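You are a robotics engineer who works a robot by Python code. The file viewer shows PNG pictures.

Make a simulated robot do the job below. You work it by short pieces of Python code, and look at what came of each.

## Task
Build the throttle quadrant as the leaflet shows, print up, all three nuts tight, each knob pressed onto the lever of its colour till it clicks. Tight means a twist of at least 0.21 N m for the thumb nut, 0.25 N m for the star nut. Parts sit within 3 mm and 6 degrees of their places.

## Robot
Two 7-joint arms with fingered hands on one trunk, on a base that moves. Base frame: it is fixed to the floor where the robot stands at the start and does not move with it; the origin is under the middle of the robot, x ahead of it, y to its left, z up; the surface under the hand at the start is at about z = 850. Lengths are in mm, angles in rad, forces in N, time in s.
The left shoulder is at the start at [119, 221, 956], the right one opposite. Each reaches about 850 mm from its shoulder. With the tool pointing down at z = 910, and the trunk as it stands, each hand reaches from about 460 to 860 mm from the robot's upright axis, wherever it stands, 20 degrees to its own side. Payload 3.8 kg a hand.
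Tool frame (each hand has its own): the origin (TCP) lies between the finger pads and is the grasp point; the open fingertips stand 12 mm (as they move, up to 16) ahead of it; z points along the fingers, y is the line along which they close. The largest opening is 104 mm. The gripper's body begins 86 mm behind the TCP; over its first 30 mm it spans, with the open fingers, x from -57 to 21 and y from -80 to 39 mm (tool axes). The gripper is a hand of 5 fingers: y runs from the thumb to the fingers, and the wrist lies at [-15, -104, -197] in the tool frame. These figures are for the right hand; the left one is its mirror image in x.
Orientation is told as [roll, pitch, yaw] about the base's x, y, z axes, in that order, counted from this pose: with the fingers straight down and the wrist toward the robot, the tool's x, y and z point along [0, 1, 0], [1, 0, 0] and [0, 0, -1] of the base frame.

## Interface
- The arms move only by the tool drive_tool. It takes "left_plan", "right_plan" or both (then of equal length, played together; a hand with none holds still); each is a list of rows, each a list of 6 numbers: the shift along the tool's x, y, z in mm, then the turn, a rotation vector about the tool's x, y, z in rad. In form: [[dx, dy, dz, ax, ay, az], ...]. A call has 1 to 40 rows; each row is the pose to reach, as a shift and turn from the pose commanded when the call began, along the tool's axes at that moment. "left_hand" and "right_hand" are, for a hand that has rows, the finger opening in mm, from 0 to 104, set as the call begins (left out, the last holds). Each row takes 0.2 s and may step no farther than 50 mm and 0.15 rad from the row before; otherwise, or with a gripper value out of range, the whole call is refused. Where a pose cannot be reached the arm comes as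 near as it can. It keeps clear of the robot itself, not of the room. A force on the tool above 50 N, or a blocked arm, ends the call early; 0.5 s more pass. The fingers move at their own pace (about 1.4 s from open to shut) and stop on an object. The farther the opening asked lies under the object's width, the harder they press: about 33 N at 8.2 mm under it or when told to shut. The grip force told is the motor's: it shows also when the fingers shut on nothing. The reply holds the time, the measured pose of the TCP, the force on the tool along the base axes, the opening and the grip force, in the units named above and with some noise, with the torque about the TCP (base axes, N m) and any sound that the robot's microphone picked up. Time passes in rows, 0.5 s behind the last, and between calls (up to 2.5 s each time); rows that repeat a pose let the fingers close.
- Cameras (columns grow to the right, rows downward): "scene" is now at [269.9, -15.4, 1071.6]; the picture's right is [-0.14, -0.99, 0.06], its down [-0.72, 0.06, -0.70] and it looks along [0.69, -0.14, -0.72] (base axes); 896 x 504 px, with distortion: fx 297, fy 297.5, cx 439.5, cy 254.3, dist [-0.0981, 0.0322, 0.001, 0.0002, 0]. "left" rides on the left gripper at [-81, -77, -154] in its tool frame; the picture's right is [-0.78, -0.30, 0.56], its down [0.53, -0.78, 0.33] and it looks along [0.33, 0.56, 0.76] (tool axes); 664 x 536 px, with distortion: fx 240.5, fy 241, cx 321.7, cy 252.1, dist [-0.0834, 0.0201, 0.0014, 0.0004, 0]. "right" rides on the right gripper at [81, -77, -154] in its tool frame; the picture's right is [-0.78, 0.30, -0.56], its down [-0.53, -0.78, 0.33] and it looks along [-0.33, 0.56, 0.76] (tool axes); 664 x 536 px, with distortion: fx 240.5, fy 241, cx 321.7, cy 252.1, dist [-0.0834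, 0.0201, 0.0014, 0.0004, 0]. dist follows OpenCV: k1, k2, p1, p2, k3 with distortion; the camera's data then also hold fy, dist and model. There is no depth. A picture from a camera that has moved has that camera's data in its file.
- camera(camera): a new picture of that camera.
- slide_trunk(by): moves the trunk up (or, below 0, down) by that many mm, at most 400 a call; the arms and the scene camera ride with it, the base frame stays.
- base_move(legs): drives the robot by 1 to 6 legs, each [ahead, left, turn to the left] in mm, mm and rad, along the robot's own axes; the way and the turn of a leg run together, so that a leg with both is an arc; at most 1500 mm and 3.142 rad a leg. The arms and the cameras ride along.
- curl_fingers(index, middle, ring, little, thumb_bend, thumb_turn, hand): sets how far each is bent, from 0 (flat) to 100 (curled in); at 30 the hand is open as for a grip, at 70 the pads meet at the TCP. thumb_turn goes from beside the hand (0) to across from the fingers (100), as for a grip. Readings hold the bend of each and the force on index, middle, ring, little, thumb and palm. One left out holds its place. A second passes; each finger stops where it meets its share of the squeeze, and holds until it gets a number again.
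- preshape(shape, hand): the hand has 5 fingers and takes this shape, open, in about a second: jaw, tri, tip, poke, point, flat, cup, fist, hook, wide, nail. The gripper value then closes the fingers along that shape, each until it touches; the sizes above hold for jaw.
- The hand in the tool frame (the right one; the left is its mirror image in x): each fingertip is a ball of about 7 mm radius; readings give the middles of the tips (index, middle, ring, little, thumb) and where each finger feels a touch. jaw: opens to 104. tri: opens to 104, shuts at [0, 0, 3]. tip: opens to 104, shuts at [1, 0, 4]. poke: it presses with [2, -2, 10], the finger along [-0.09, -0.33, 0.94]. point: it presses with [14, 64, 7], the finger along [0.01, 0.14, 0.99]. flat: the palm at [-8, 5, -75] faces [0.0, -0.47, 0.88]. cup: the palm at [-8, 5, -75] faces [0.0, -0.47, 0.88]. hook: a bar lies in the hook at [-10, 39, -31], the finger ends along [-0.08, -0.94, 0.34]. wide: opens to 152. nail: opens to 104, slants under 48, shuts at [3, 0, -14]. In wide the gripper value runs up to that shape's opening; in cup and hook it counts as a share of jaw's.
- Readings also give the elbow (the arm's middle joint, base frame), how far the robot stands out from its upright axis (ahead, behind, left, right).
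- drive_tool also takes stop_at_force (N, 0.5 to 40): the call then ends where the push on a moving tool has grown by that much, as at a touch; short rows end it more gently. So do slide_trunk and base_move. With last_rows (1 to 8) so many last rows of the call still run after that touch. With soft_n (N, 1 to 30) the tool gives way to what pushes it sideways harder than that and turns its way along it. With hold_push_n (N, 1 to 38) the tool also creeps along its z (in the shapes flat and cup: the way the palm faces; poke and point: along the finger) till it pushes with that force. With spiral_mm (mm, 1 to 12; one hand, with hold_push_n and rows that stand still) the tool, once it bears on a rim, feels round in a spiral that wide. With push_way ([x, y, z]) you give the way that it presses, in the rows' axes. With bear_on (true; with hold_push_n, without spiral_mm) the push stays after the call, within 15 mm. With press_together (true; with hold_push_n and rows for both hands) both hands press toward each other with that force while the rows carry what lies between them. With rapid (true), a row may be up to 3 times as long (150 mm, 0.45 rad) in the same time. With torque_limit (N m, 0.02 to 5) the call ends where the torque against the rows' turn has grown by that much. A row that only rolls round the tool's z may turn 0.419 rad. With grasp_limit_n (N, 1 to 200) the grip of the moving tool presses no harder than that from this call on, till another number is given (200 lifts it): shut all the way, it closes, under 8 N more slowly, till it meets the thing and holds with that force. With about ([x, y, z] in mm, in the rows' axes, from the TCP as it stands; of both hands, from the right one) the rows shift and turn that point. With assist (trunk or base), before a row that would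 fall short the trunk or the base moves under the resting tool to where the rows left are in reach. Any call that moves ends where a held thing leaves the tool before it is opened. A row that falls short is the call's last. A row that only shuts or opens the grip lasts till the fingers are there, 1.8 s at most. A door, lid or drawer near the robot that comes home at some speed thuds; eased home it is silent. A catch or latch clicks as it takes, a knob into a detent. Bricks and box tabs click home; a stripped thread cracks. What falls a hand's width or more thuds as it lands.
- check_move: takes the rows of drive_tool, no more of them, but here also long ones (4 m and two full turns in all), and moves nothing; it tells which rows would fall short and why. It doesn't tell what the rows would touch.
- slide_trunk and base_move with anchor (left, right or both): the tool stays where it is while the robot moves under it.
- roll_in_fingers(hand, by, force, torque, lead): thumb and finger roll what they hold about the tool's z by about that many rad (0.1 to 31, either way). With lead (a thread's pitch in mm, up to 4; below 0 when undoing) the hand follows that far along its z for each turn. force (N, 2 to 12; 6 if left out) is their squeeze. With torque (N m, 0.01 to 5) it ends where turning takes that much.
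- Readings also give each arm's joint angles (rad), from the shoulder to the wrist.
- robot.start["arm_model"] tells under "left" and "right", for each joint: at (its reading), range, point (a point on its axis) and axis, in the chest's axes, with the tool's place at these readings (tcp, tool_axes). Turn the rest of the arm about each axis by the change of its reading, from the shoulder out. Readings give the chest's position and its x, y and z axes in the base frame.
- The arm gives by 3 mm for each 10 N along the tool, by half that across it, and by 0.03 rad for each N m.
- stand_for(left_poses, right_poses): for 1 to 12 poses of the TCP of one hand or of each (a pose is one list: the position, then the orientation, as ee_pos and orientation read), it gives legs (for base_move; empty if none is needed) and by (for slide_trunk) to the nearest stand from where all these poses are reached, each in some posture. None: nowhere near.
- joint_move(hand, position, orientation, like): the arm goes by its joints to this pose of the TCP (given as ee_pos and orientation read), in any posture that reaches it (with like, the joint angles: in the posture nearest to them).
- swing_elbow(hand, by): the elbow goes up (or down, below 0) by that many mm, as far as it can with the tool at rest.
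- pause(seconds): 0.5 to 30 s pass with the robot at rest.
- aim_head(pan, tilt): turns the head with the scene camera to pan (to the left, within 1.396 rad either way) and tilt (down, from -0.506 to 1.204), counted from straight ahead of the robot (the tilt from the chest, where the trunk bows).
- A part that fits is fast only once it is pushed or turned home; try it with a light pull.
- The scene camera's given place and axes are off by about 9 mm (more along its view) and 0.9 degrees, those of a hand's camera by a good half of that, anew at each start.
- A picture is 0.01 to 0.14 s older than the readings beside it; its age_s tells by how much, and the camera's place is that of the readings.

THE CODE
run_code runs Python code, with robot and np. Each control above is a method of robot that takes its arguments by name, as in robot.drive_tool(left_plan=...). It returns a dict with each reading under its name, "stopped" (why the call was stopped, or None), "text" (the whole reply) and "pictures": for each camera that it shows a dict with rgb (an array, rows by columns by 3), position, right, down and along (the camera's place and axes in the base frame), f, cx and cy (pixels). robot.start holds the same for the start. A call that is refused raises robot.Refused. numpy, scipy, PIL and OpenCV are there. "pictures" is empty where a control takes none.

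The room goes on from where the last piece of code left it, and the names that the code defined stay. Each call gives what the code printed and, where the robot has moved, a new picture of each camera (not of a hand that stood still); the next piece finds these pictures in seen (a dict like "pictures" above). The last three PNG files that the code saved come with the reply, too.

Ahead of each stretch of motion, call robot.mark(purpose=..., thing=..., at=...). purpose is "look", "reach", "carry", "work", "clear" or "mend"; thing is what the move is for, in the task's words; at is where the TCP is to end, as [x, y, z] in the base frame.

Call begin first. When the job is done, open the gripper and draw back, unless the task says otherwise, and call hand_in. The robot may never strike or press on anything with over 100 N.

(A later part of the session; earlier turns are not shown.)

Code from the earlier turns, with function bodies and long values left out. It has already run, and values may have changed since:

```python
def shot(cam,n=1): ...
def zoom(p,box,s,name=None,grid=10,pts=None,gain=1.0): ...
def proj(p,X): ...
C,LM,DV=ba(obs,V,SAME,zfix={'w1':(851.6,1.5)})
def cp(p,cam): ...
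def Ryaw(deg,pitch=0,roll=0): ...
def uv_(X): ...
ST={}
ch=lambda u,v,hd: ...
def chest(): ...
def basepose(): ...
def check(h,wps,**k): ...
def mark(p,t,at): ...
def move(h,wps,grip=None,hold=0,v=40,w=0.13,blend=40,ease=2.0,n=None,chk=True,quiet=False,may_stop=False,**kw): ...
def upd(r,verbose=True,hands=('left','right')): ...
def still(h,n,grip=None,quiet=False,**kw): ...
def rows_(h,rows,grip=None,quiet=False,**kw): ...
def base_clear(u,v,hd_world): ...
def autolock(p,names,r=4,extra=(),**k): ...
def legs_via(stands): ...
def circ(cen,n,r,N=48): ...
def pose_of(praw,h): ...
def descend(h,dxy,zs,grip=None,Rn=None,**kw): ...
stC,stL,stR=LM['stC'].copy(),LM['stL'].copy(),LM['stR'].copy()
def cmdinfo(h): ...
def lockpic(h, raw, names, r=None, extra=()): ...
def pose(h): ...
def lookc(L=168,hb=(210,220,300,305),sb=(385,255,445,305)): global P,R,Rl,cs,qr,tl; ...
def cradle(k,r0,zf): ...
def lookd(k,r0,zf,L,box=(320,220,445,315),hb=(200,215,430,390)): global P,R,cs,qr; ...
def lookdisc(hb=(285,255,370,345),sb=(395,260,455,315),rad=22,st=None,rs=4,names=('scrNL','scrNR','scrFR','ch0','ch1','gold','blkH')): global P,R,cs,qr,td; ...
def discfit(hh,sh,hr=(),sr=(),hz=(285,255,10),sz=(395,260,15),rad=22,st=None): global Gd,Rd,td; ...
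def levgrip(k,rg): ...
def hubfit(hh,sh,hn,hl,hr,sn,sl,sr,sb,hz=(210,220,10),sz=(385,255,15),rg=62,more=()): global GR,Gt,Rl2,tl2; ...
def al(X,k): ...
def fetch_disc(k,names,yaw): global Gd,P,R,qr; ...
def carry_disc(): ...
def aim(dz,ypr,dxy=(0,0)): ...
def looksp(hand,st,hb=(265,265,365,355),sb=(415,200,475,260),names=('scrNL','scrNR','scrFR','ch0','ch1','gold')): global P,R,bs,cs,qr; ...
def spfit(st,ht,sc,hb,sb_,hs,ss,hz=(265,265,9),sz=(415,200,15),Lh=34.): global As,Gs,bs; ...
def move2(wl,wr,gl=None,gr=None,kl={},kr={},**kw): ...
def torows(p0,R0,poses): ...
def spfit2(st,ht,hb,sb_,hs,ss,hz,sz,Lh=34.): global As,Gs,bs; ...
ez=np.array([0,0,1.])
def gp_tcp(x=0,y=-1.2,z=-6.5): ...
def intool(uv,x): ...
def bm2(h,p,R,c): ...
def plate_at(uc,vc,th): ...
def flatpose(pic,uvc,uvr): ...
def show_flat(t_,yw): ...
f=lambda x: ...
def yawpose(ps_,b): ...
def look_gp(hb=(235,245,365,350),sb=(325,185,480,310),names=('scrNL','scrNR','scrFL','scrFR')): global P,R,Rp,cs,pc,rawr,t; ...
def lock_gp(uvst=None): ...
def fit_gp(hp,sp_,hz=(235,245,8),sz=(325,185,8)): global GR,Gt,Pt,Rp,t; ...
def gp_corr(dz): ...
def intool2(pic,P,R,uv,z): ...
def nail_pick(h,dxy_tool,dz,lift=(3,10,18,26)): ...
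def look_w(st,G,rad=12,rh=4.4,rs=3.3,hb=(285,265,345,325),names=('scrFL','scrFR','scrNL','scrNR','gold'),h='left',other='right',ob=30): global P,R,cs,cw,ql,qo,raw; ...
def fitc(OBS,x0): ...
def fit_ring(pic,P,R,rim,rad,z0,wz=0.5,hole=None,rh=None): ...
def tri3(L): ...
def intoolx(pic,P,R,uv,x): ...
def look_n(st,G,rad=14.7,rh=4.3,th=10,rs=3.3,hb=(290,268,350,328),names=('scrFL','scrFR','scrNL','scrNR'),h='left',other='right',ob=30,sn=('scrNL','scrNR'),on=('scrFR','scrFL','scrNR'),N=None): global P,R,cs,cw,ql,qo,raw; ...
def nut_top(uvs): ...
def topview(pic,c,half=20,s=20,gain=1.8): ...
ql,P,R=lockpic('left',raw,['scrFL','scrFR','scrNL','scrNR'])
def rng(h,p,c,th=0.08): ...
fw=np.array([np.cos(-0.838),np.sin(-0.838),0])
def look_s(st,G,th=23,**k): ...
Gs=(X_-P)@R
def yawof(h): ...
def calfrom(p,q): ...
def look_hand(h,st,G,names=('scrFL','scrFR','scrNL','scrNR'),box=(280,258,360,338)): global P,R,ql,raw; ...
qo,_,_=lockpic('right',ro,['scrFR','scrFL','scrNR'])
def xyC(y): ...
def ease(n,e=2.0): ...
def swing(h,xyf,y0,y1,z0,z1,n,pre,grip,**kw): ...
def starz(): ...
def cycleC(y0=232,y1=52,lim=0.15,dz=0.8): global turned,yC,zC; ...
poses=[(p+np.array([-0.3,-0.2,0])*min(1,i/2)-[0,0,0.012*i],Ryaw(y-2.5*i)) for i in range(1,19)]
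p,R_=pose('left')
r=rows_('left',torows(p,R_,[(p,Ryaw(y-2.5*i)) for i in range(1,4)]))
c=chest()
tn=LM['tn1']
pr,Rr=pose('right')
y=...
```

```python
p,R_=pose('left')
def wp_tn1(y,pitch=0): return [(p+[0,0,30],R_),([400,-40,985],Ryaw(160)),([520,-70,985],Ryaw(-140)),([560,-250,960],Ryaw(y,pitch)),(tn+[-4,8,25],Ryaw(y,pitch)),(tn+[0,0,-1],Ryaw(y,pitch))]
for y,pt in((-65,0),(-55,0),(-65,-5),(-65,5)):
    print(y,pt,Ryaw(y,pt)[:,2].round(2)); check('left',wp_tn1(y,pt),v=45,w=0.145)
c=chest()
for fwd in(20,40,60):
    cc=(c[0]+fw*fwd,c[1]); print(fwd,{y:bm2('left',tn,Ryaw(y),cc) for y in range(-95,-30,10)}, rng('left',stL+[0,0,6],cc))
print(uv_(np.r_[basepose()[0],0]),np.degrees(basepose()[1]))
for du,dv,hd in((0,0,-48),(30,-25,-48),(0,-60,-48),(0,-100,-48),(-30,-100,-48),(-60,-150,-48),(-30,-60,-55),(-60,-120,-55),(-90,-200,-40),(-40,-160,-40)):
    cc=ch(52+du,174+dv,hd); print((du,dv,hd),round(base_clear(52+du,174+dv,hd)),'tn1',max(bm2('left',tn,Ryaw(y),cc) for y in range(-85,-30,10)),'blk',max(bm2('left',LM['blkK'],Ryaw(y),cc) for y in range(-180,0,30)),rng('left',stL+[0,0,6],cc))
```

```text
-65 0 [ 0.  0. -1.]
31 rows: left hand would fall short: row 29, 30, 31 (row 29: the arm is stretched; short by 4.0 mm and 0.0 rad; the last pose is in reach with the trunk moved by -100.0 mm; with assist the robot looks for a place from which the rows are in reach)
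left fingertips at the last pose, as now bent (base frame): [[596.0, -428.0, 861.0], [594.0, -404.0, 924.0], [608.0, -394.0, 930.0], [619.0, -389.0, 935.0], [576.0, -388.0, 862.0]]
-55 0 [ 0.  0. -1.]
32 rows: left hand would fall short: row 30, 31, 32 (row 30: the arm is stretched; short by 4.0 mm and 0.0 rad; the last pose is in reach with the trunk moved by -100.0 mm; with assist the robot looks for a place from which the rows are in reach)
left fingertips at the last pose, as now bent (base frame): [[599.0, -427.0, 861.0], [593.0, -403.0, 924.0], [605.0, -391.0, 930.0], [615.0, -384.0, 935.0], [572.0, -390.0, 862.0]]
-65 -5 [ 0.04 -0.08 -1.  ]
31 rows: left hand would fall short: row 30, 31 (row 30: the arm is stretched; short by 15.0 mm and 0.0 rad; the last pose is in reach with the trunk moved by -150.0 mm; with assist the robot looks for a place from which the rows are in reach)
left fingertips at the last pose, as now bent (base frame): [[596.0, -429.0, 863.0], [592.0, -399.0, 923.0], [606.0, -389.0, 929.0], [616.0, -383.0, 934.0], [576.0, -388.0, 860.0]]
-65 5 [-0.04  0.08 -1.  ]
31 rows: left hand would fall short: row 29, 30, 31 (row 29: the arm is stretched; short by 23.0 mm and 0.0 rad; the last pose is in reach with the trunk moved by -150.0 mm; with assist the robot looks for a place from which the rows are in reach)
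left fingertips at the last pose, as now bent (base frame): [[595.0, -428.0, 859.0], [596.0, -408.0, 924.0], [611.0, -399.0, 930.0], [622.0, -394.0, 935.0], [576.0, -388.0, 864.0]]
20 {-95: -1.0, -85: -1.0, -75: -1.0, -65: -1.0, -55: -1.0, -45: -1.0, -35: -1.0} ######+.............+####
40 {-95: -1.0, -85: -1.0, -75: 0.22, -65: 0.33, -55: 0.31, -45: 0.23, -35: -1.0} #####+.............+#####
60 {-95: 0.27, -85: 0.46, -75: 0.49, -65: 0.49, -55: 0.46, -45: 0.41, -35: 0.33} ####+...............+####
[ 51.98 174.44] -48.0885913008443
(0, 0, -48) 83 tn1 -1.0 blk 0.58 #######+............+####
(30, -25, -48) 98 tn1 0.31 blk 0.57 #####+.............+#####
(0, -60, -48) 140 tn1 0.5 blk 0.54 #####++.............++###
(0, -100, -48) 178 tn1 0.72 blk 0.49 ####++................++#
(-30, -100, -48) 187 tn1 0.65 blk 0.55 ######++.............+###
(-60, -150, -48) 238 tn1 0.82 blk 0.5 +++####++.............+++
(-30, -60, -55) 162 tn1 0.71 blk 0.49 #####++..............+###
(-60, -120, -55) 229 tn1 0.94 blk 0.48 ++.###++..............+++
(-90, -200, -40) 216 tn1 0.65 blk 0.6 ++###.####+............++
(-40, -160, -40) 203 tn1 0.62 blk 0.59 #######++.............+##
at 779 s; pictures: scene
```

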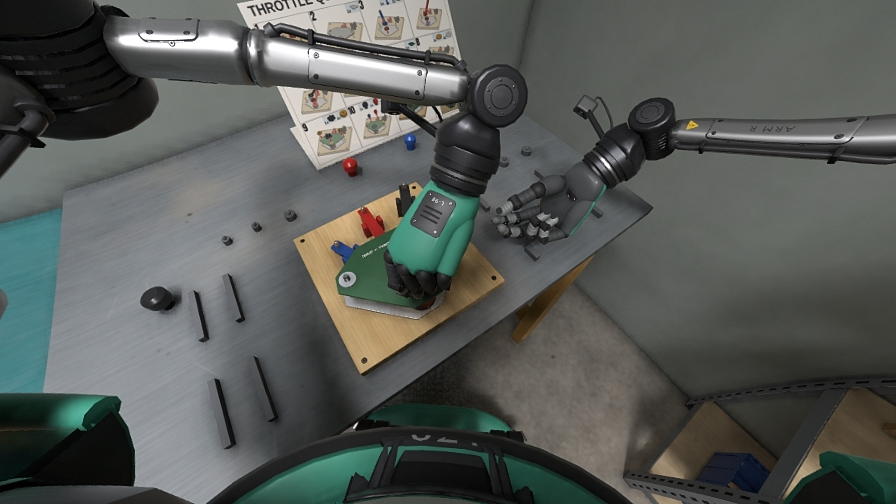

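```python
PINS={'blu':stC[:2]+160*np.array([np.cos(np.radians(14.35)),np.sin(np.radians(14.35))]),'red':stC[:2]+178*np.array([np.cos(np.radians(-9.75)),np.sin(np.radians(-9.75))]),'blk':stC[:2]+196*np.array([np.cos(np.radians(-33.75)),np.sin(np.radians(-33.75))])}
def span(h,p,c,th=0.08):
    ys=np.arange(30,300,10); ok=np.array([bm2(h,p,Ryaw(y),c)>th for y in ys]); i=list(ys).index(150)
    if not ok[i]: return 0,0
    a=b=i
    while a>0 and ok[a-1]: a-=1
    while b<len(ys)-1 and ok[b+1]: b+=1
    return int(ys[a]),int(ys[b])
import time; t0=time.time()
print('stC ref',span('left',stC+[0,0,12],c),'stL ref',span('left',stL+[0,0,6],c))
for du,dv,hd in((-20,-60,-48),(-30,-70,-48),(-40,-80,-48),(-50,-90,-48),(-60,-100,-48),(-70,-110,-48),(-40,-60,-52),(-20,-100,-42),(-40,-120,-42)):
    cc=ch(52+du,174+dv,hd); print((du,dv,hd),round(base_clear(52+du,174+dv,hd)),'tn1',max(bm2('left',tn,Ryaw(y),cc) for y in range(-85,-30,10)),'blu',bm2('left',LM['bluK'],Ryaw(-70),cc),span('left',stL+[0,0,6],cc),round(time.time()-t0))
```

```text
stC ref (50, 230) stL ref (60, 220)
(-20, -60, -48) 146 tn1 0.35 blu 1.05 (60, 220) 2
(-30, -70, -48) 158 tn1 0.4 blu 1.07 (70, 220) 3
(-40, -80, -48) 171 tn1 0.43 blu 1.09 (70, 230) 4
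(-50, -90, -48) 183 tn1 0.45 blu 1.1 (70, 190) 4
(-60, -100, -48) 196 tn1 0.47 blu 1.12 (80, 240) 5
(-70, -110, -48) 208 tn1 0.48 blu 1.1 (80, 240) 5
(-40, -60, -52) 161 tn1 0.44 blu 1.14 (70, 220) 6
(-20, -100, -42) 170 tn1 0.41 blu 1.0 (70, 230) 7
(-40, -120, -42) 194 tn1 0.47 blu 1.03 (80, 240) 7
at 779 s; pictures: none, as the robot has not moved
```

```python
p,R_=pose('left'); mark('clear','star nut',p+[0,0,35])
r=still('left',2,grip=62,quiet=True)
mark('reach','thumb nut',tn)
r=move('left',[(p+[0,0,32],R_),([400,-30,985],Ryaw(165)),([520,-60,985],Ryaw(-135)),([575,-170,975],Ryaw(-100))],v=45,w=0.145,blend=35)
L,cl=legs_via([(32,114,-48)]); print(L,cl)
r=upd(robot.base_move(legs=[[float(x) for x in l] for l in L],anchor='right'))
print(ST['robot x, y, heading'],uv_(np.r_[basepose()[0],0]))
```

```text
>> left_mean force: [-0.08, 0.27, 0.53]
  >> right_mean force: [0.16, 0.01, -0.18]
t786.0 left [ 575.1 -170.8  975.2] [  -0.1   -0.1 -100. ] F [-0.9, -0.4, -0.4] T [-0.01, 0.02, 0.0] w 62.6 g 0.0 ff [0.0, 0.1, 0.1, 0.1, 0.0, 0.0] q [ 2.06  0.83 -2.03  1.59  2.01 -0.76 -0.32]
  >> left joints allow a turn about the tool's z of: [1.571, -3.316]
[[21.986058747389475, -59.74053434696685, 0.0016206305699137946]] [90, 98, 106, 114, 122, 130, 138, 146]
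t788.1 left [ 546.2 -225.1  976.1] [ -0.1  -0.1 -99.9] F [0.2, -0.2, 0.6] T [0.01, 0.01, -0.01] w 62.6 g 0.1 ff [0.1, 0.0, 0.1, 0.0, 0.0, 0.0] q [ 2.06  0.83 -2.03  1.58  2.01 -0.76 -0.32]
t788.1 right [ 304.7 -192.4  944.3] [   0.9   86.2 -112.5] F [0.5, 0.1, -0.7] T [-0.02, 0.01, -0.02] w 14.2 g 0.0 ff [0.0, 0.0, 0.0, 0.1, 0.0, 0.0] q [ 1.93  0.83 -2.14  1.84 -0.54  0.9  -1.58]
[54.6, 106.0, -0.837] [ 36.26 113.59]
at 788 s; pictures: scene, left
```

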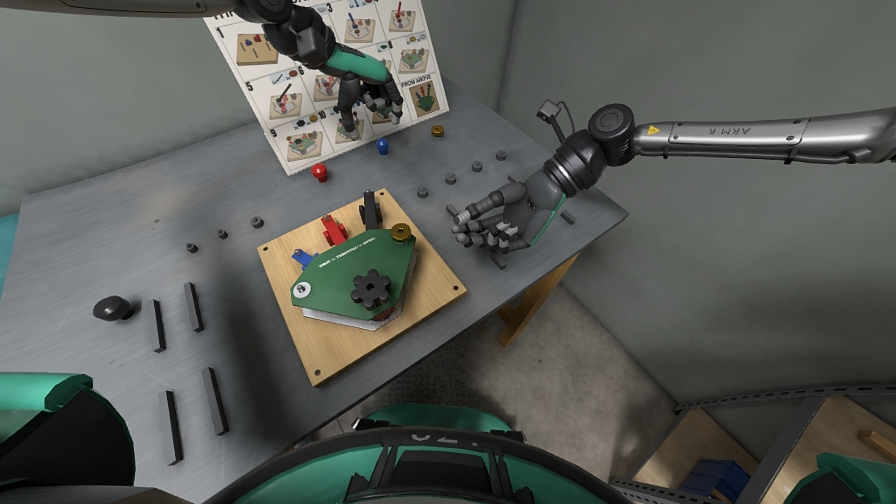

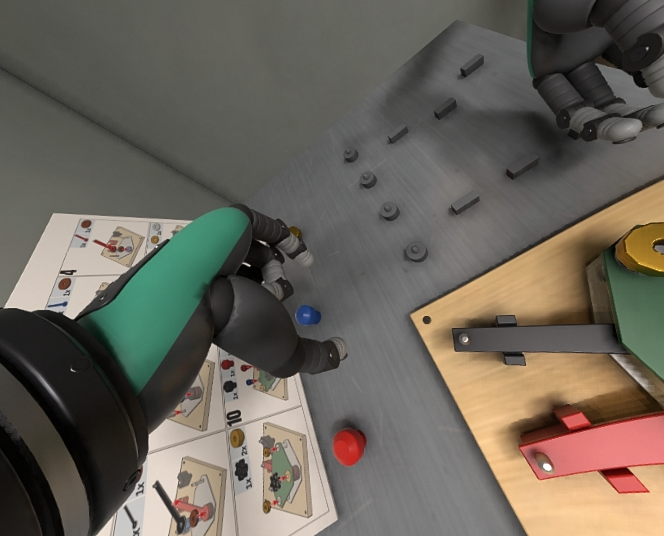

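```python
KV={}
KV['S1']=autolock(cp(shot('scene',16),'scene'),['scrNL','scrNR','scrFL','scrFR'],4)
rawk=shot('left',12); KV['L1raw']=rawk; KV['L1']=cp(rawk,'left')
print(proj(KV['L1'],LM['scrFR']))
r=upd(robot.preshape(shape='tri',hand='left'),False)
Rt=Ryaw(-65)
wps=[([570,-370,950],Rt),(tn+[-2,4,30],Rt)]
check('left',wps+[(tn+[3,-3,-3],Rt)],v=40,blend=35)
r=move('left',wps,grip=42,v=40,blend=35,hold=1)
rawl=shot('left',10); pl=cp(rawl,'left'); P,R=pose_of(rawl,'left'); T=cmdinfo('left')[2]; print(T.round(1))
KV['L2']=pl
zoom(pl,(280,250,380,340),10,'a.png',gain=1.6,pts=proj(pl,np.r_[circ(tn,ez,14.5,24),P+T@R.T]))
```

```text
relock [ 0.1 -0.5 -0.1] [-0.06  0.02 -0.  ] res 0.12
[[426.26 323.8 ]]
10 rows: every row is in reach
left fingertips at the last pose, as now bent (base frame): [[607.0, -468.0, 860.0], [623.0, -462.0, 859.0], [610.0, -395.0, 918.0], [620.0, -390.0, 925.0], [566.0, -359.0, 861.0]]
t791.5 left [ 584.7 -404.6  896.6] [ -0.1  -0.2 -65.3] F [-0.5, 0.0, 0.8] T [-0.01, -0.03, 0.03] w 40.5 g 0.1 ff [0.0, 0.0, 0.1, 0.1, 0.1, 0.0] q [ 1.72  0.08 -2.    0.59  1.8  -0.72  0.24]
  >> left joints allow a turn about the tool's z of: [0.175, -0.698]
[[ -9.2  28.    4.3]
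 [  9.   28.    4.3]
 [ 25.   -7.1 -54.7]
 [ 36.   -8.  -60.7]
 [  0.  -28.9   3.3]]
at 792 s; pictures: scene, left, a.png
```

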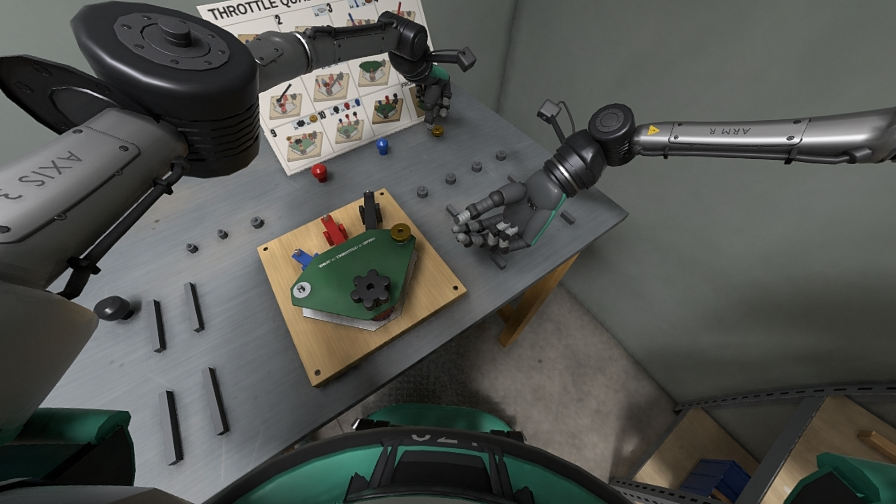

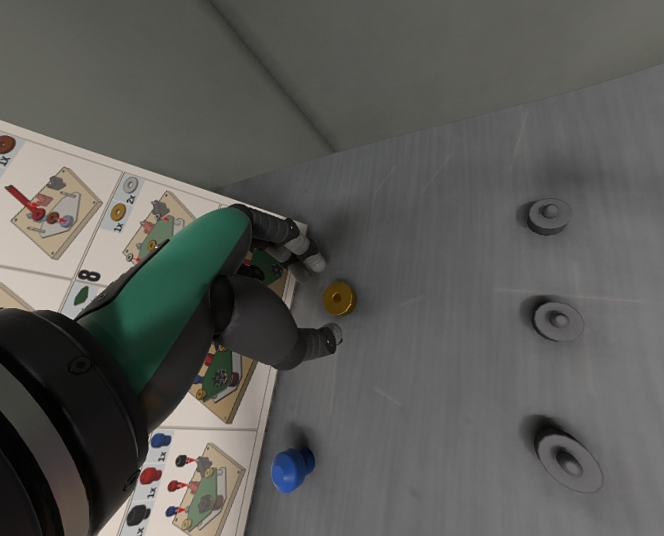

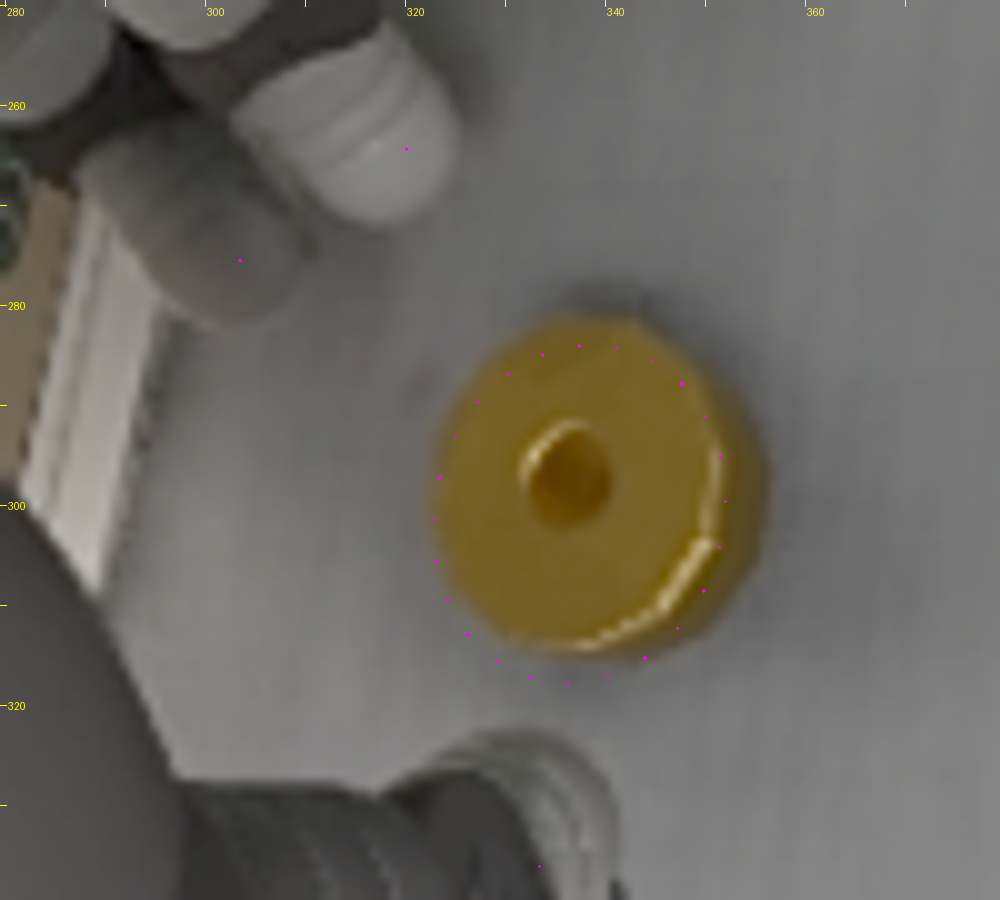

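```python
c_=intool2(pl,P,R,(336.7,297.5),P[2]-866); print(c_)
p,R_=pose('left'); d=R_@np.array([c_[0]-1.0,c_[1]-1.6,0]); dz=c_[2]+0.8
r=move('left',[(p+d-[0,0,dz-14],R_),(p+d-[0,0,dz],R_)],v=7,blend=6,stop_at_force=3)
rawl=shot('left',6); pl=cp(rawl,'left'); P,R=pose_of(rawl,'left'); T=cmdinfo('left')[2]; print(T.round(1))
zoom(pl,(280,250,360,340),11,'a.png',gain=1.6,pts=proj(pl,np.r_[circ(P+R@[1,1.6,-0.8],ez,14.5,24),P+T@R.T]))
```

```text
[-1.15  6.85 29.77]
t793.4 left [ 586.1 -411.6  867. ] [ -0.1  -0.2 -65.3] F [-0.1, 0.3, 0.2] T [0.0, -0.01, 0.03] w 40.5 g 0.0 ff [0.0, 0.0, 0.1, 0.0, 0.1, 0.1] q [ 1.61 -0.02 -1.95  0.38  1.82 -0.71  0.12]
  >> left joints allow a turn about the tool's z of: [0.0, -0.349]
[[ -9.1  28.1   3.7]
 [  8.9  27.8   3.7]
 [ 25.   -7.  -55.3]
 [ 36.2  -7.9 -61. ]
 [  0.1 -28.8   2.7]]
at 793 s; pictures: scene, left, a.png
```

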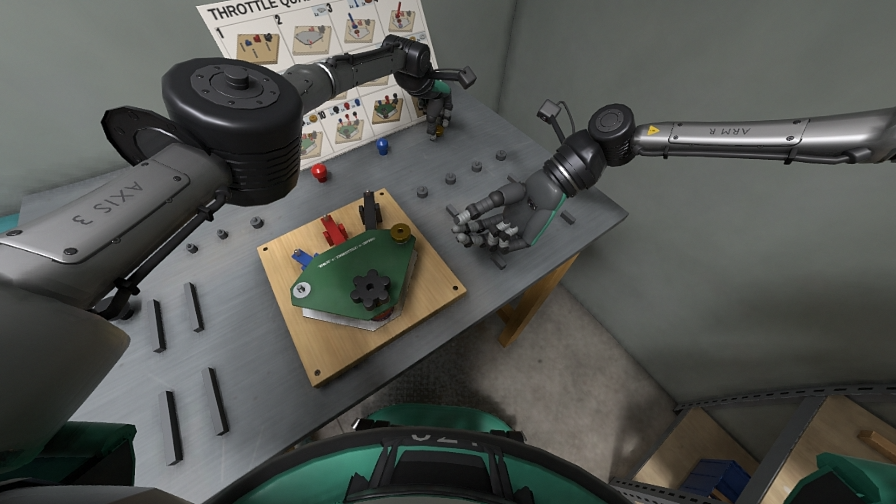

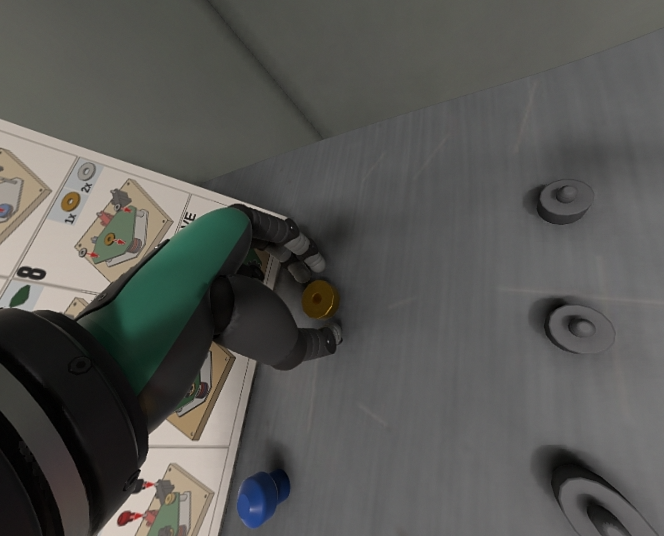

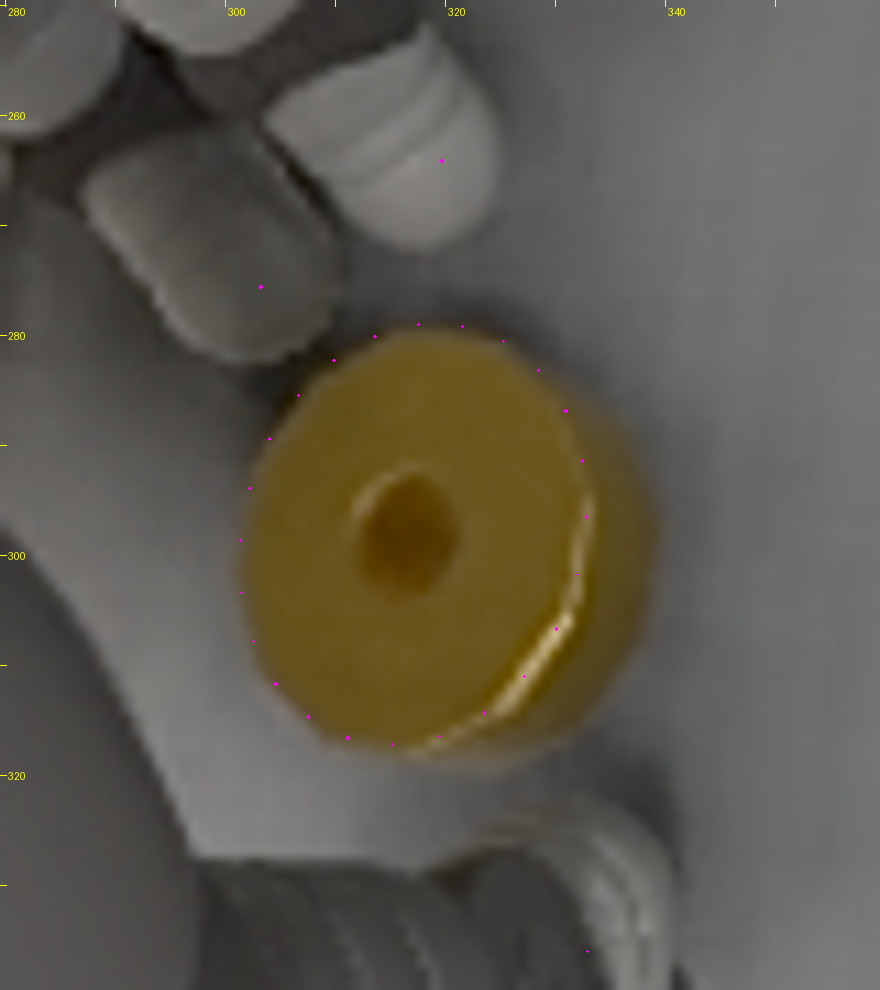

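```python
KV['L3']=pl
r=still('left',4,grip=0,grasp_limit_n=7); print(cmdinfo('left')[2][[0,1,4]].round(1))
assert ST['left_gripper_width']>15 and ST['left_grip_force']>4
mark('carry','thumb nut',stL+[0,0,15])
p,R_=pose('left')
r=rows_('left',torows(p,R_,[(p+[0,0,z]+np.array([-.5,.85,0])*max(0,z-14)*.7,R_) for z in (2,6,12,20,30,40)]))
rawl=shot('left',10); pl=cp(rawl,'left'); P,R=pose_of(rawl,'left'); T=cmdinfo('left')[2]; print(T[[0,1,4]].round(1))
zoom(pl,(280,250,360,340),11,'a.png',gain=1.6,pts=proj(pl,np.r_[circ(P+R@[1,1.6,-0.8],R[:,2],14.5,24),circ(P+R@[1,1.6,9.2],R[:,2],14.5,24)]))
```

```text
t795.3 left [ 586.3 -411.4  867.1] [ -0.1  -0.2 -65.3] F [-0.3, 0.6, 0.0] T [0.0, -0.01, -0.01] w 21.8 g 5.2 ff [2.0, 3.9, 0.0, 0.0, 5.3, 0.0] q [ 1.61 -0.02 -1.95  0.38  1.82 -0.71  0.12]
  >> left_mean force: [0.07, 0.08, 0.29]
  >> left_touch: [[-6.3, 12.8, 3.8], [6.5, 13.3, 4.0], -, -, [1.4, -14.0, 2.5]]
  >> right_mean force: [0.04, 0.03, -0.11]
  >> left joints allow a turn about the tool's z of: [0.0, -0.349]
[[ -7.8  18.1   3.8]
 [  9.1  17.8   3.8]
 [  0.2 -19.8   2.8]]
t797.1 left [ 577.6 -394.9  905.5] [ -0.1   0.1 -65.1] F [-0.7, -0.6, -0.8] T [0.0, -0.02, 0.02] w 22.1 g 7.5 ff [2.5, 4.7, 0.1, 0.1, 7.0, 0.0] q [ 1.77  0.16 -2.01  0.77  1.72 -0.72  0.37]
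  >> left_touch: [[-6.9, 13.1, 4.3], [8.8, 12.7, 4.3], -, -, [0.9, -14.2, 3.7]]
  >> left joints allow a turn about the tool's z of: [0.349, -0.873]
[[ -7.7  18.1   3.7]
 [  9.1  17.3   3.7]
 [ -0.9 -19.8   2.7]]
at 797 s; pictures: scene, left, a.png
```

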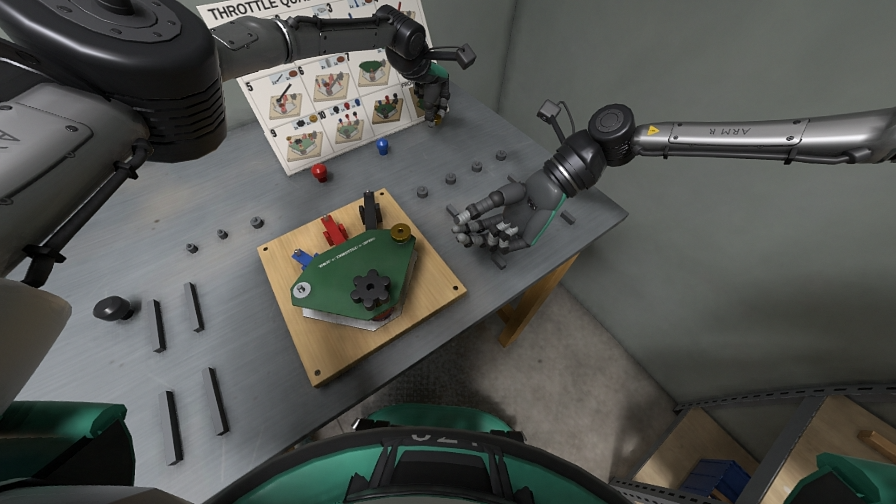

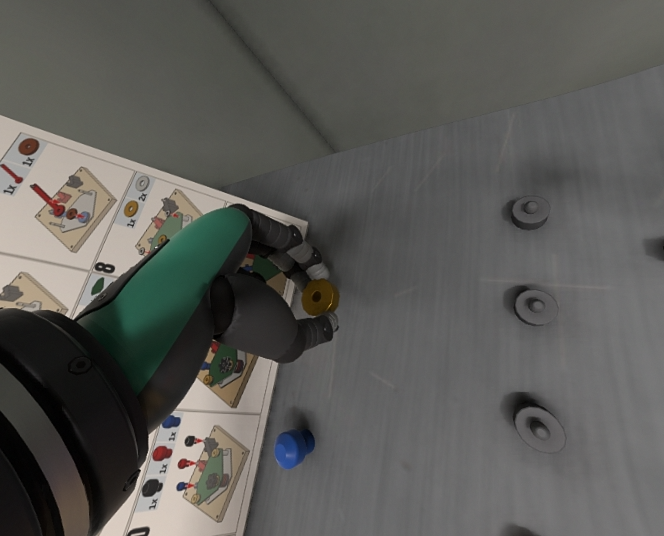

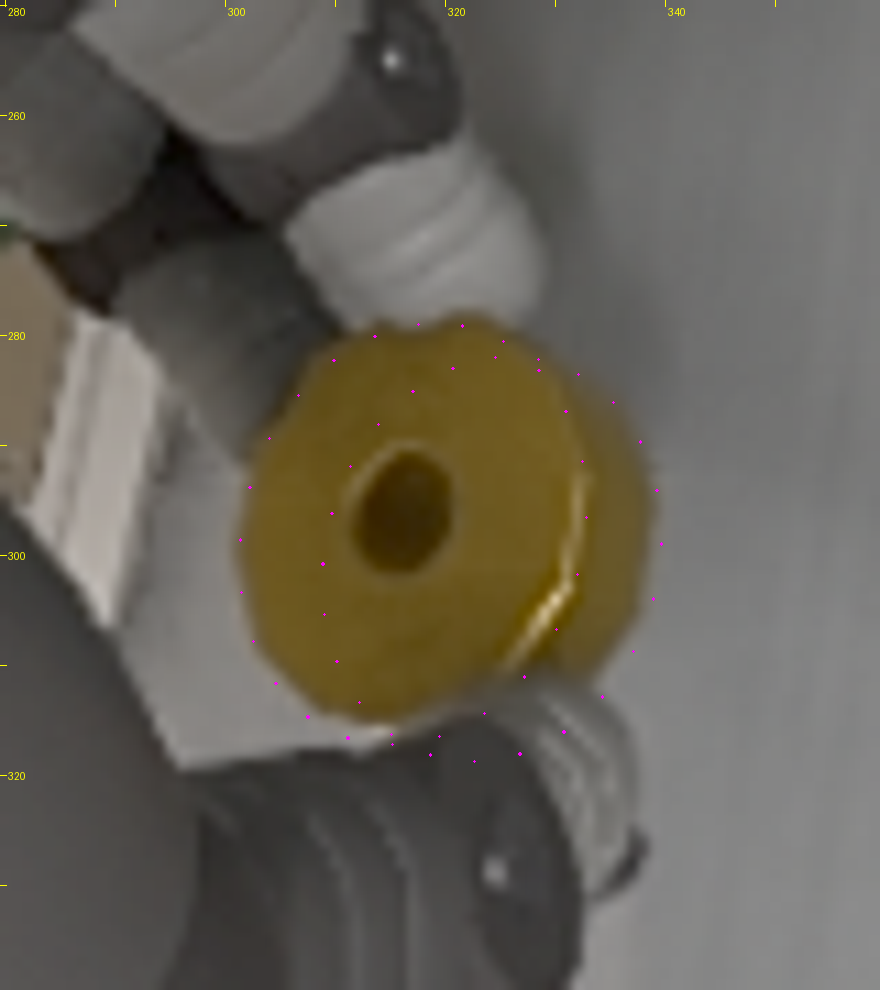

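```python
KV['L4']=pl
Gn=intool2(pl,P,R,(316.3,296.3),-0.8); print(Gn)
Rl=Ryaw(-147); tgt=stL+[0,0,16+5.5]-Rl@Gn-[4.8,2,-0.7]
wps=[([545,-260,970],Ryaw(-85)),([490,-40,975],Ryaw(-140)),(tgt+[0,0,22],Rl),(tgt,Rl)]
r=move('left',wps,v=40,blend=35,hold=2)
def look_t(st,G,**k): look_n(st,G,th=16,ob=24,**k)
look_t(stL,Gn,sn=('scrNL','scrNR'))
```

```text
[ 0.72  2.59 -0.8 ]
t800.9 left [395.7  24.5 944.3] [  -0.1   -0.1 -146.9] F [0.4, 0.3, -0.5] T [0.04, 0.0, 0.03] w 21.6 g 6.6 ff [2.7, 4.8, 0.1, 0.0, 7.0, 0.0] q [ 1.85  1.59 -1.8   2.38  2.07 -1.16 -1.06]
  >> left_mean force: [0.37, -0.2, -1.12]
  >> left_touch: [[-6.2, 12.6, 4.1], [8.4, 12.8, 3.9], -, -, [2.2, -13.9, 2.8]]
  >> right_mean force: [0.35, 0.13, -0.01]
  >> left joints allow a turn about the tool's z of: [2.793, -0.349]
relock [ 3.7  2.9 -0.1] [ 0.02 -0.03  0.02] res 0.32
bottom centre - tip [-1.39  0.7   5.81] true-cmd [ 3.61  2.77 -0.77]
relock [-0.2 -0.1  0.4] [-0.08  0.03 -0.  ] res 0.07
relock [ 1.4 -1.2  1.3] [ 0.01 -0.02 -0.01] res 0.39
at 801 s; pictures: scene, left, a.png, b.png, c.png
```

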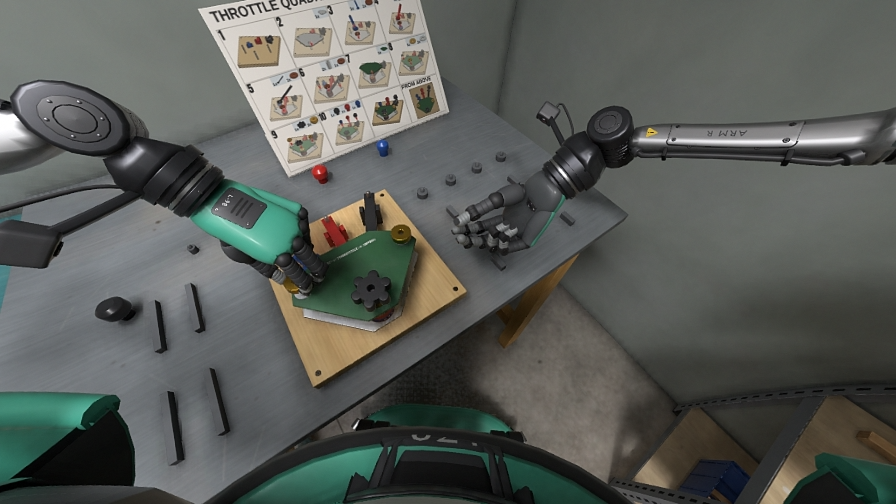

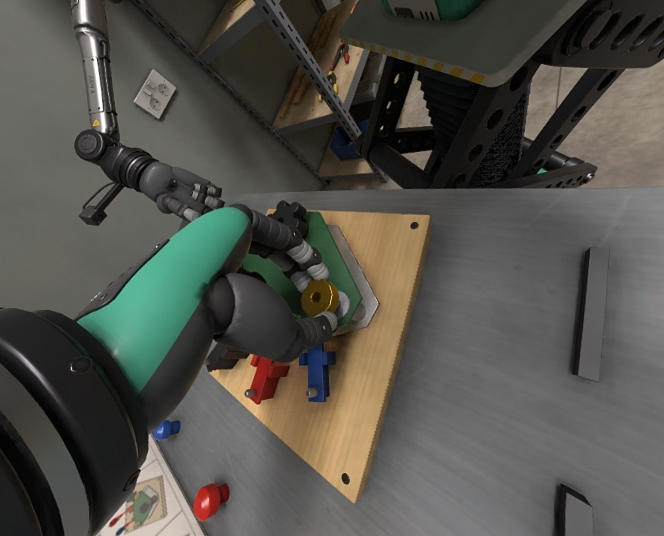

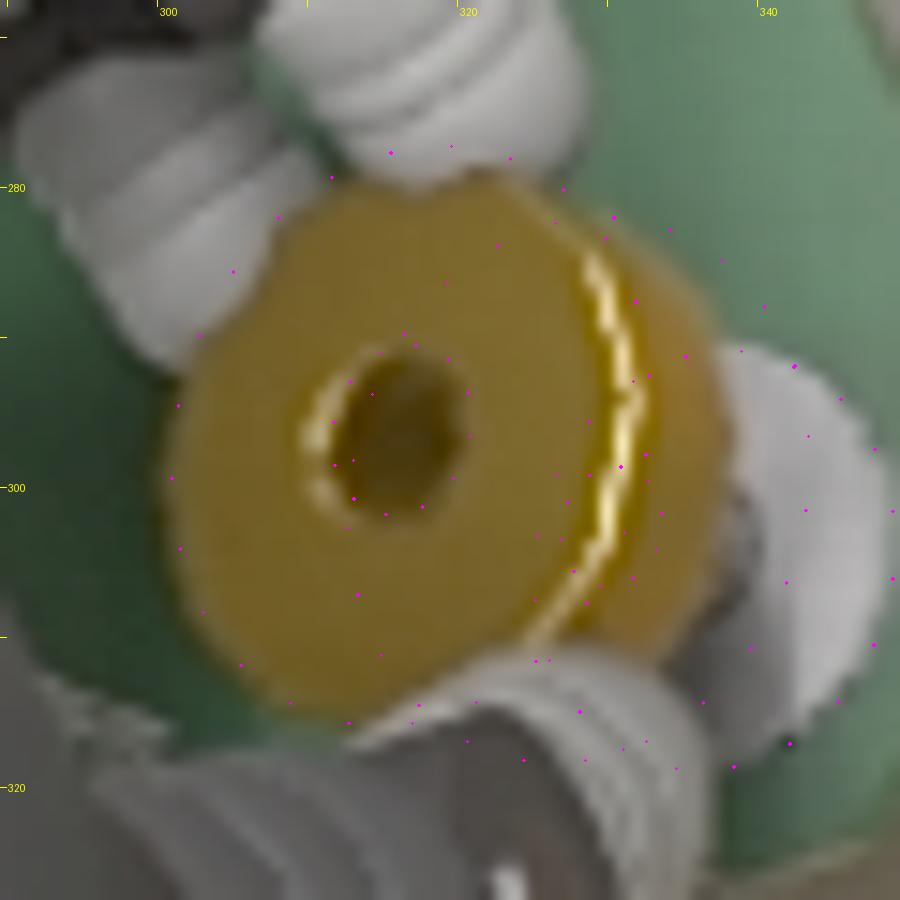

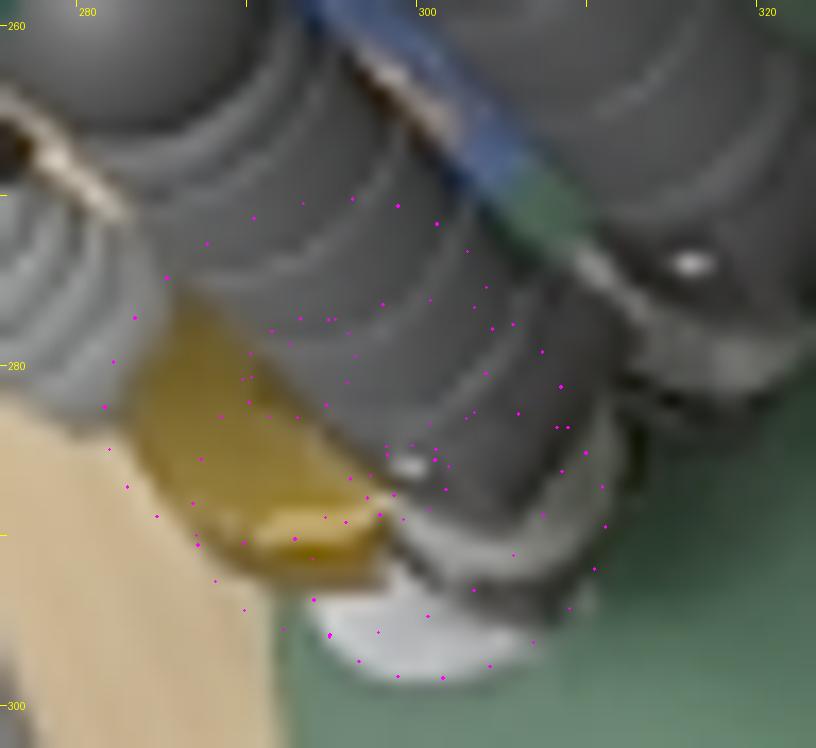

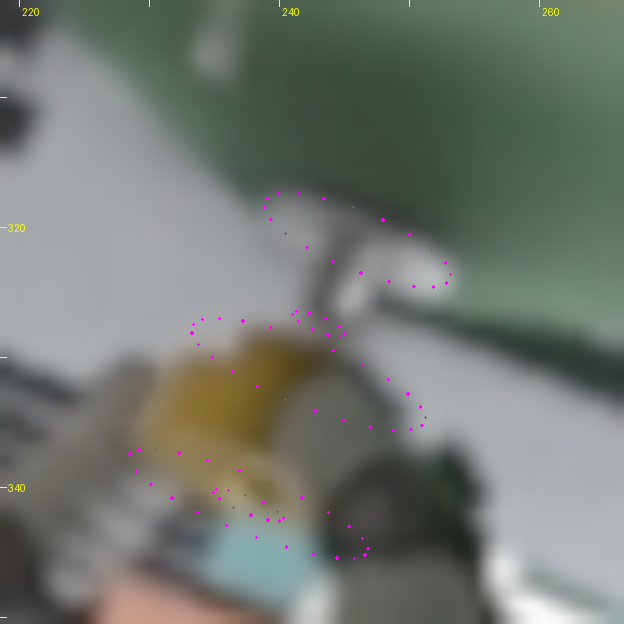

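```python
Gn=intool2(ql,P,R,(315.7,296.7),-0.8); e=P+R@Gn-stL; print(Gn,e)
gap=e[2]-16
r=descend('left',(-e[0],-e[1]),[1.0,gap-2.5]+list(gap-2.5+np.arange(1,11)*1.15),stop_at_force=2.2)
look_t(stL,Gn,sn=('scrNL','scrNR'))
```

```text
[ 1.33  2.42 -0.8 ] [-0.91  0.28 21.81]
t803.5 left [396.6  26.3 935.4] [  -0.1   -0.1 -146.9] F [0.4, -0.2, -1.3] T [0.01, 0.0, 0.02] w 21.8 g 6.9 ff [2.7, 5.0, 0.0, 0.0, 6.8, 0.1] q [ 1.83  1.59 -1.81  2.38  2.05 -1.14 -1.08]
  >> left_touch: [[-6.0, 13.6, 4.0], [8.8, 12.6, 3.0], -, -, [1.3, -13.7, 3.5]]
  >> left joints allow a turn about the tool's z of: [2.793, -0.349]
  >> stopped in row 10 (left hand): the force on the tool changed by as much as was asked; the commanded pose now lies on the row's line, as far along as the tool got
relock [4.  2.3 0.5] [ 0.01 -0.03  0.02] res 0.36
bottom centre - tip [-0.01  0.71 -3.37] true-cmd [3.48 3.45 0.71]
relock [-0.2 -0.1  0.3] [-0.07  0.02 -0.03] res 0.07
relock [ 1.5 -1.1  1.3] [ 0.01 -0.02 -0.01] res 0.36
at 804 s; pictures: scene, left, a.png, b.png, c.png
```

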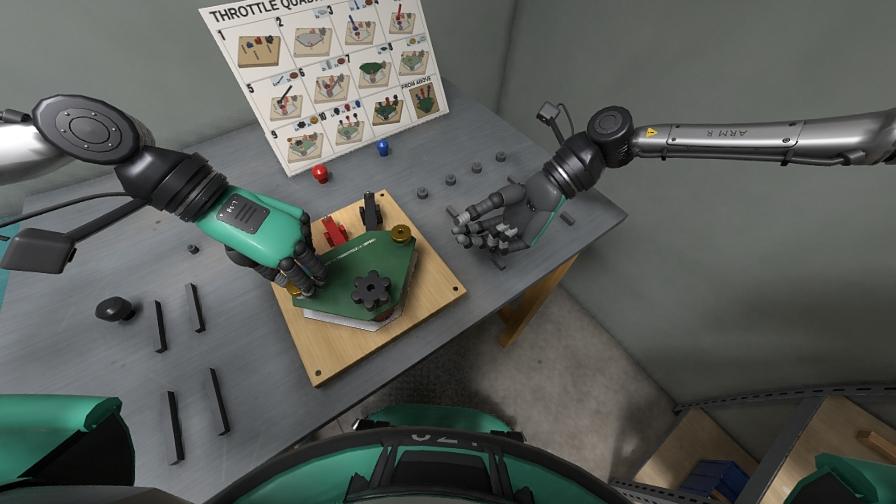

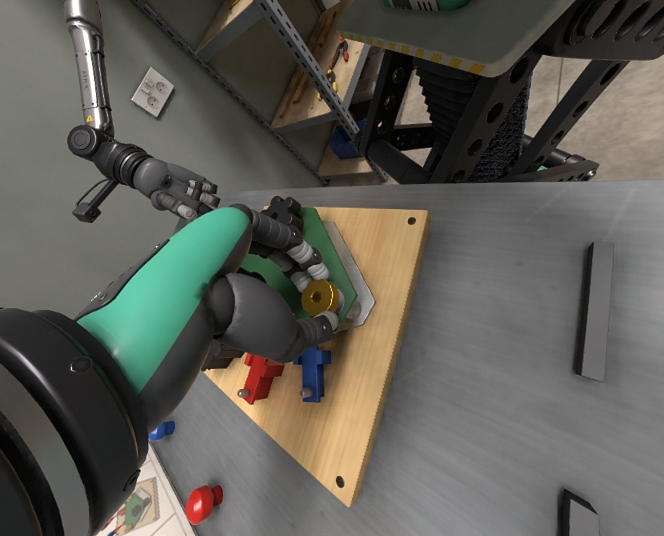

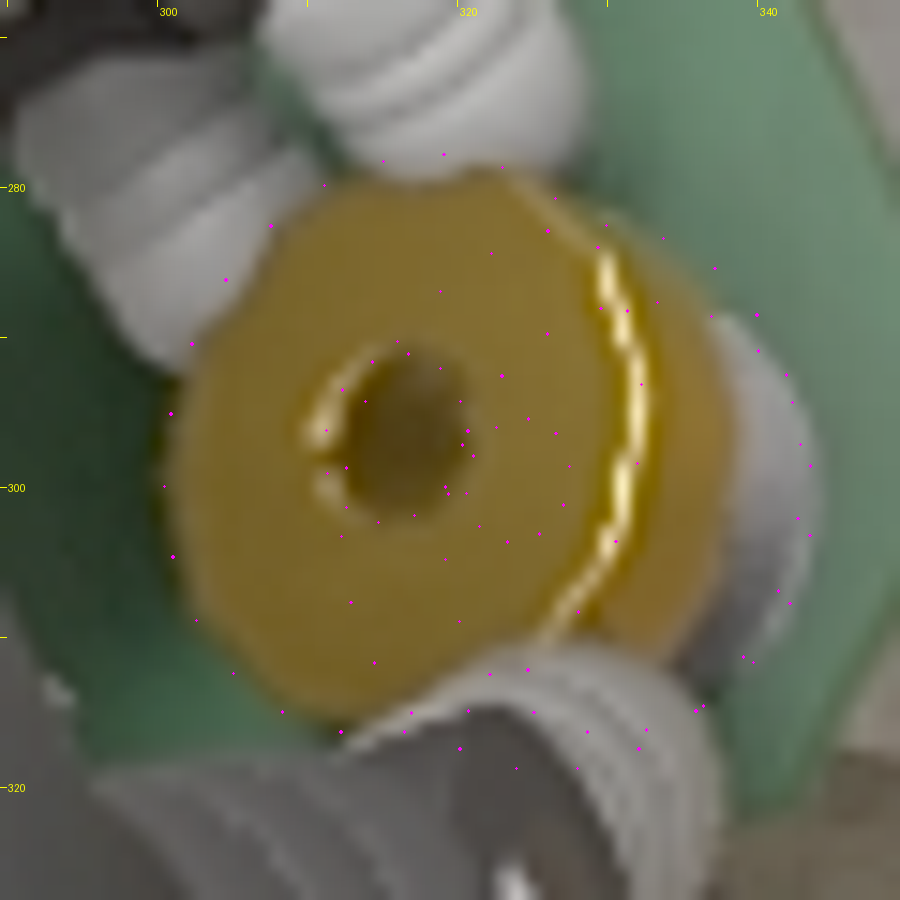

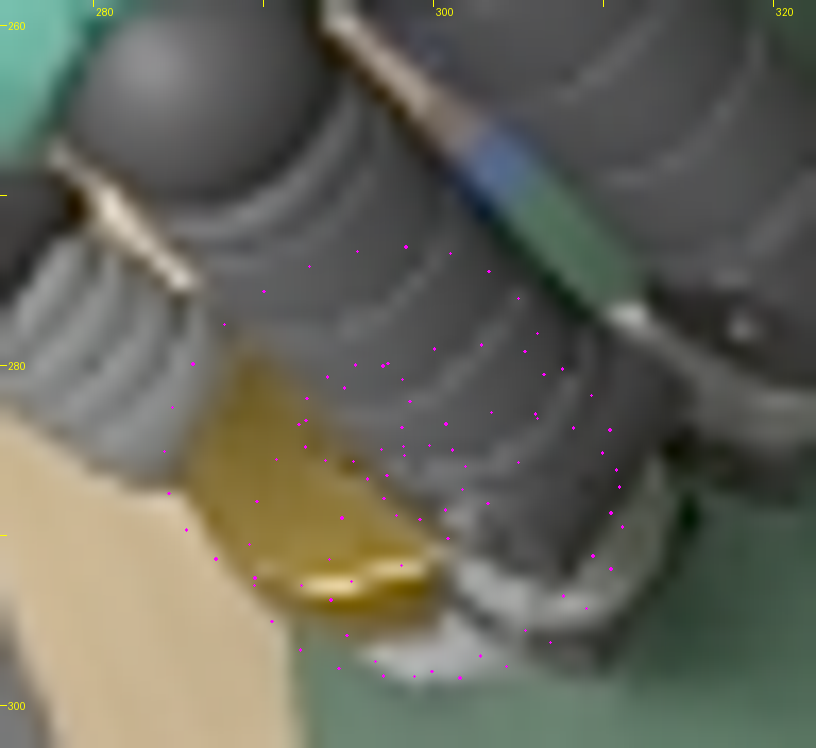

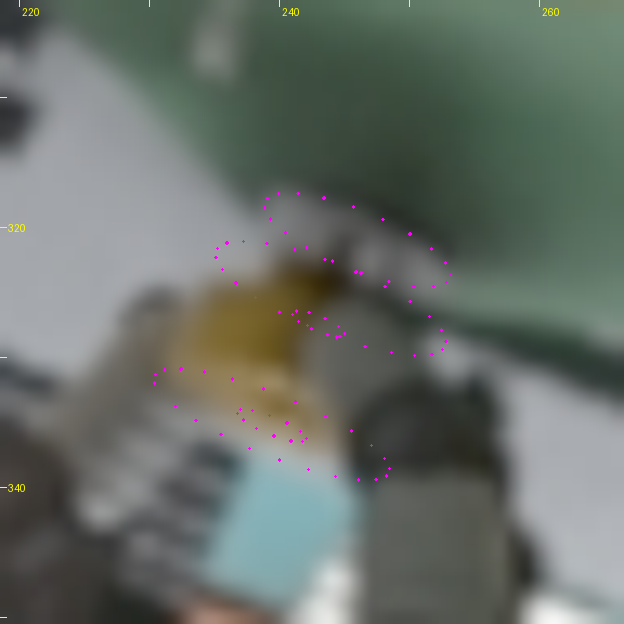

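```python
p,R_=pose('left'); mark('work','thumb nut',p); print(p)
YL={213:p.copy()}
a=np.radians(78); n=9
r=rows_('left',[[0,0,0,0,0,0]]+[[0,0,0,0,0,a*s] for s in ease(n)],about=[0.5,1.0,0],hold_push_n=2.2,torque_limit=0.15)
look_hand('left',stL,Gn); print(r['left_fingertips'], intool2(ql,P,R,(316,296.5),-0.8))
def sidez(st,zt,rad=14.5,rh=4.3,th=10):
    global qo
    ro=shot('right',10); qo,_,_=lockpic('right',ro,['scrFR','scrFL','scrNR']); c_=proj(qo,st)[0].round().astype(int)
    zoom(qo,(c_[0]-20,c_[1]-18,c_[0]+20,c_[1]+22),20,'c.png',gain=1.8,pts=proj(qo,np.r_[circ(np.r_[st[:2],zt],ez,rad,20),circ(np.r_[st[:2],zt],ez,rh,8),circ(np.r_[st[:2],zt-th],ez,rad,20)]))
sidez(stL,935.3)
```

```text
[397.02  25.13 934.93]
t806.0 left [396.5  24.2 934.5] [  0.2  -0.2 135.2] F [0.1, 0.7, 1.9] T [-0.01, 0.03, 0.02] w 21.2 g 6.5 ff [2.8, 5.2, 0.1, 0.1, 6.8, 0.0] q [ 1.74  1.07 -1.71  2.13  2.12 -1.75 -2.  ]
  >> left_touch: [[-5.6, 12.2, 3.8], [7.0, 13.0, 4.2], -, -, [1.2, -13.9, 3.1]]
  >> left joints allow a turn about the tool's z of: [1.396, -1.745]
relock [ 5.9 -0.9  0.8] [-0.01 -0.04  0.01] res 0.33
yaw 135.0 cmd [397.6  23.7 933.9] true [402.7  24.5 935.4] axis in tool [1.8 3.1 0. ]
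[[-7.2, 18.4, 3.7], [9.4, 18.6, 3.9], [26.1, -4.7, -65.2], [36.6, -4.7, -70.2], [-0.1, -19.2, 3.7]] [ 0.94  2.44 -0.8 ]
relock [ 1.4 -0.9  1.4] [ 0.01 -0.02 -0.01] res 0.34
at 806 s; pictures: scene, left, a.png, c.png
```

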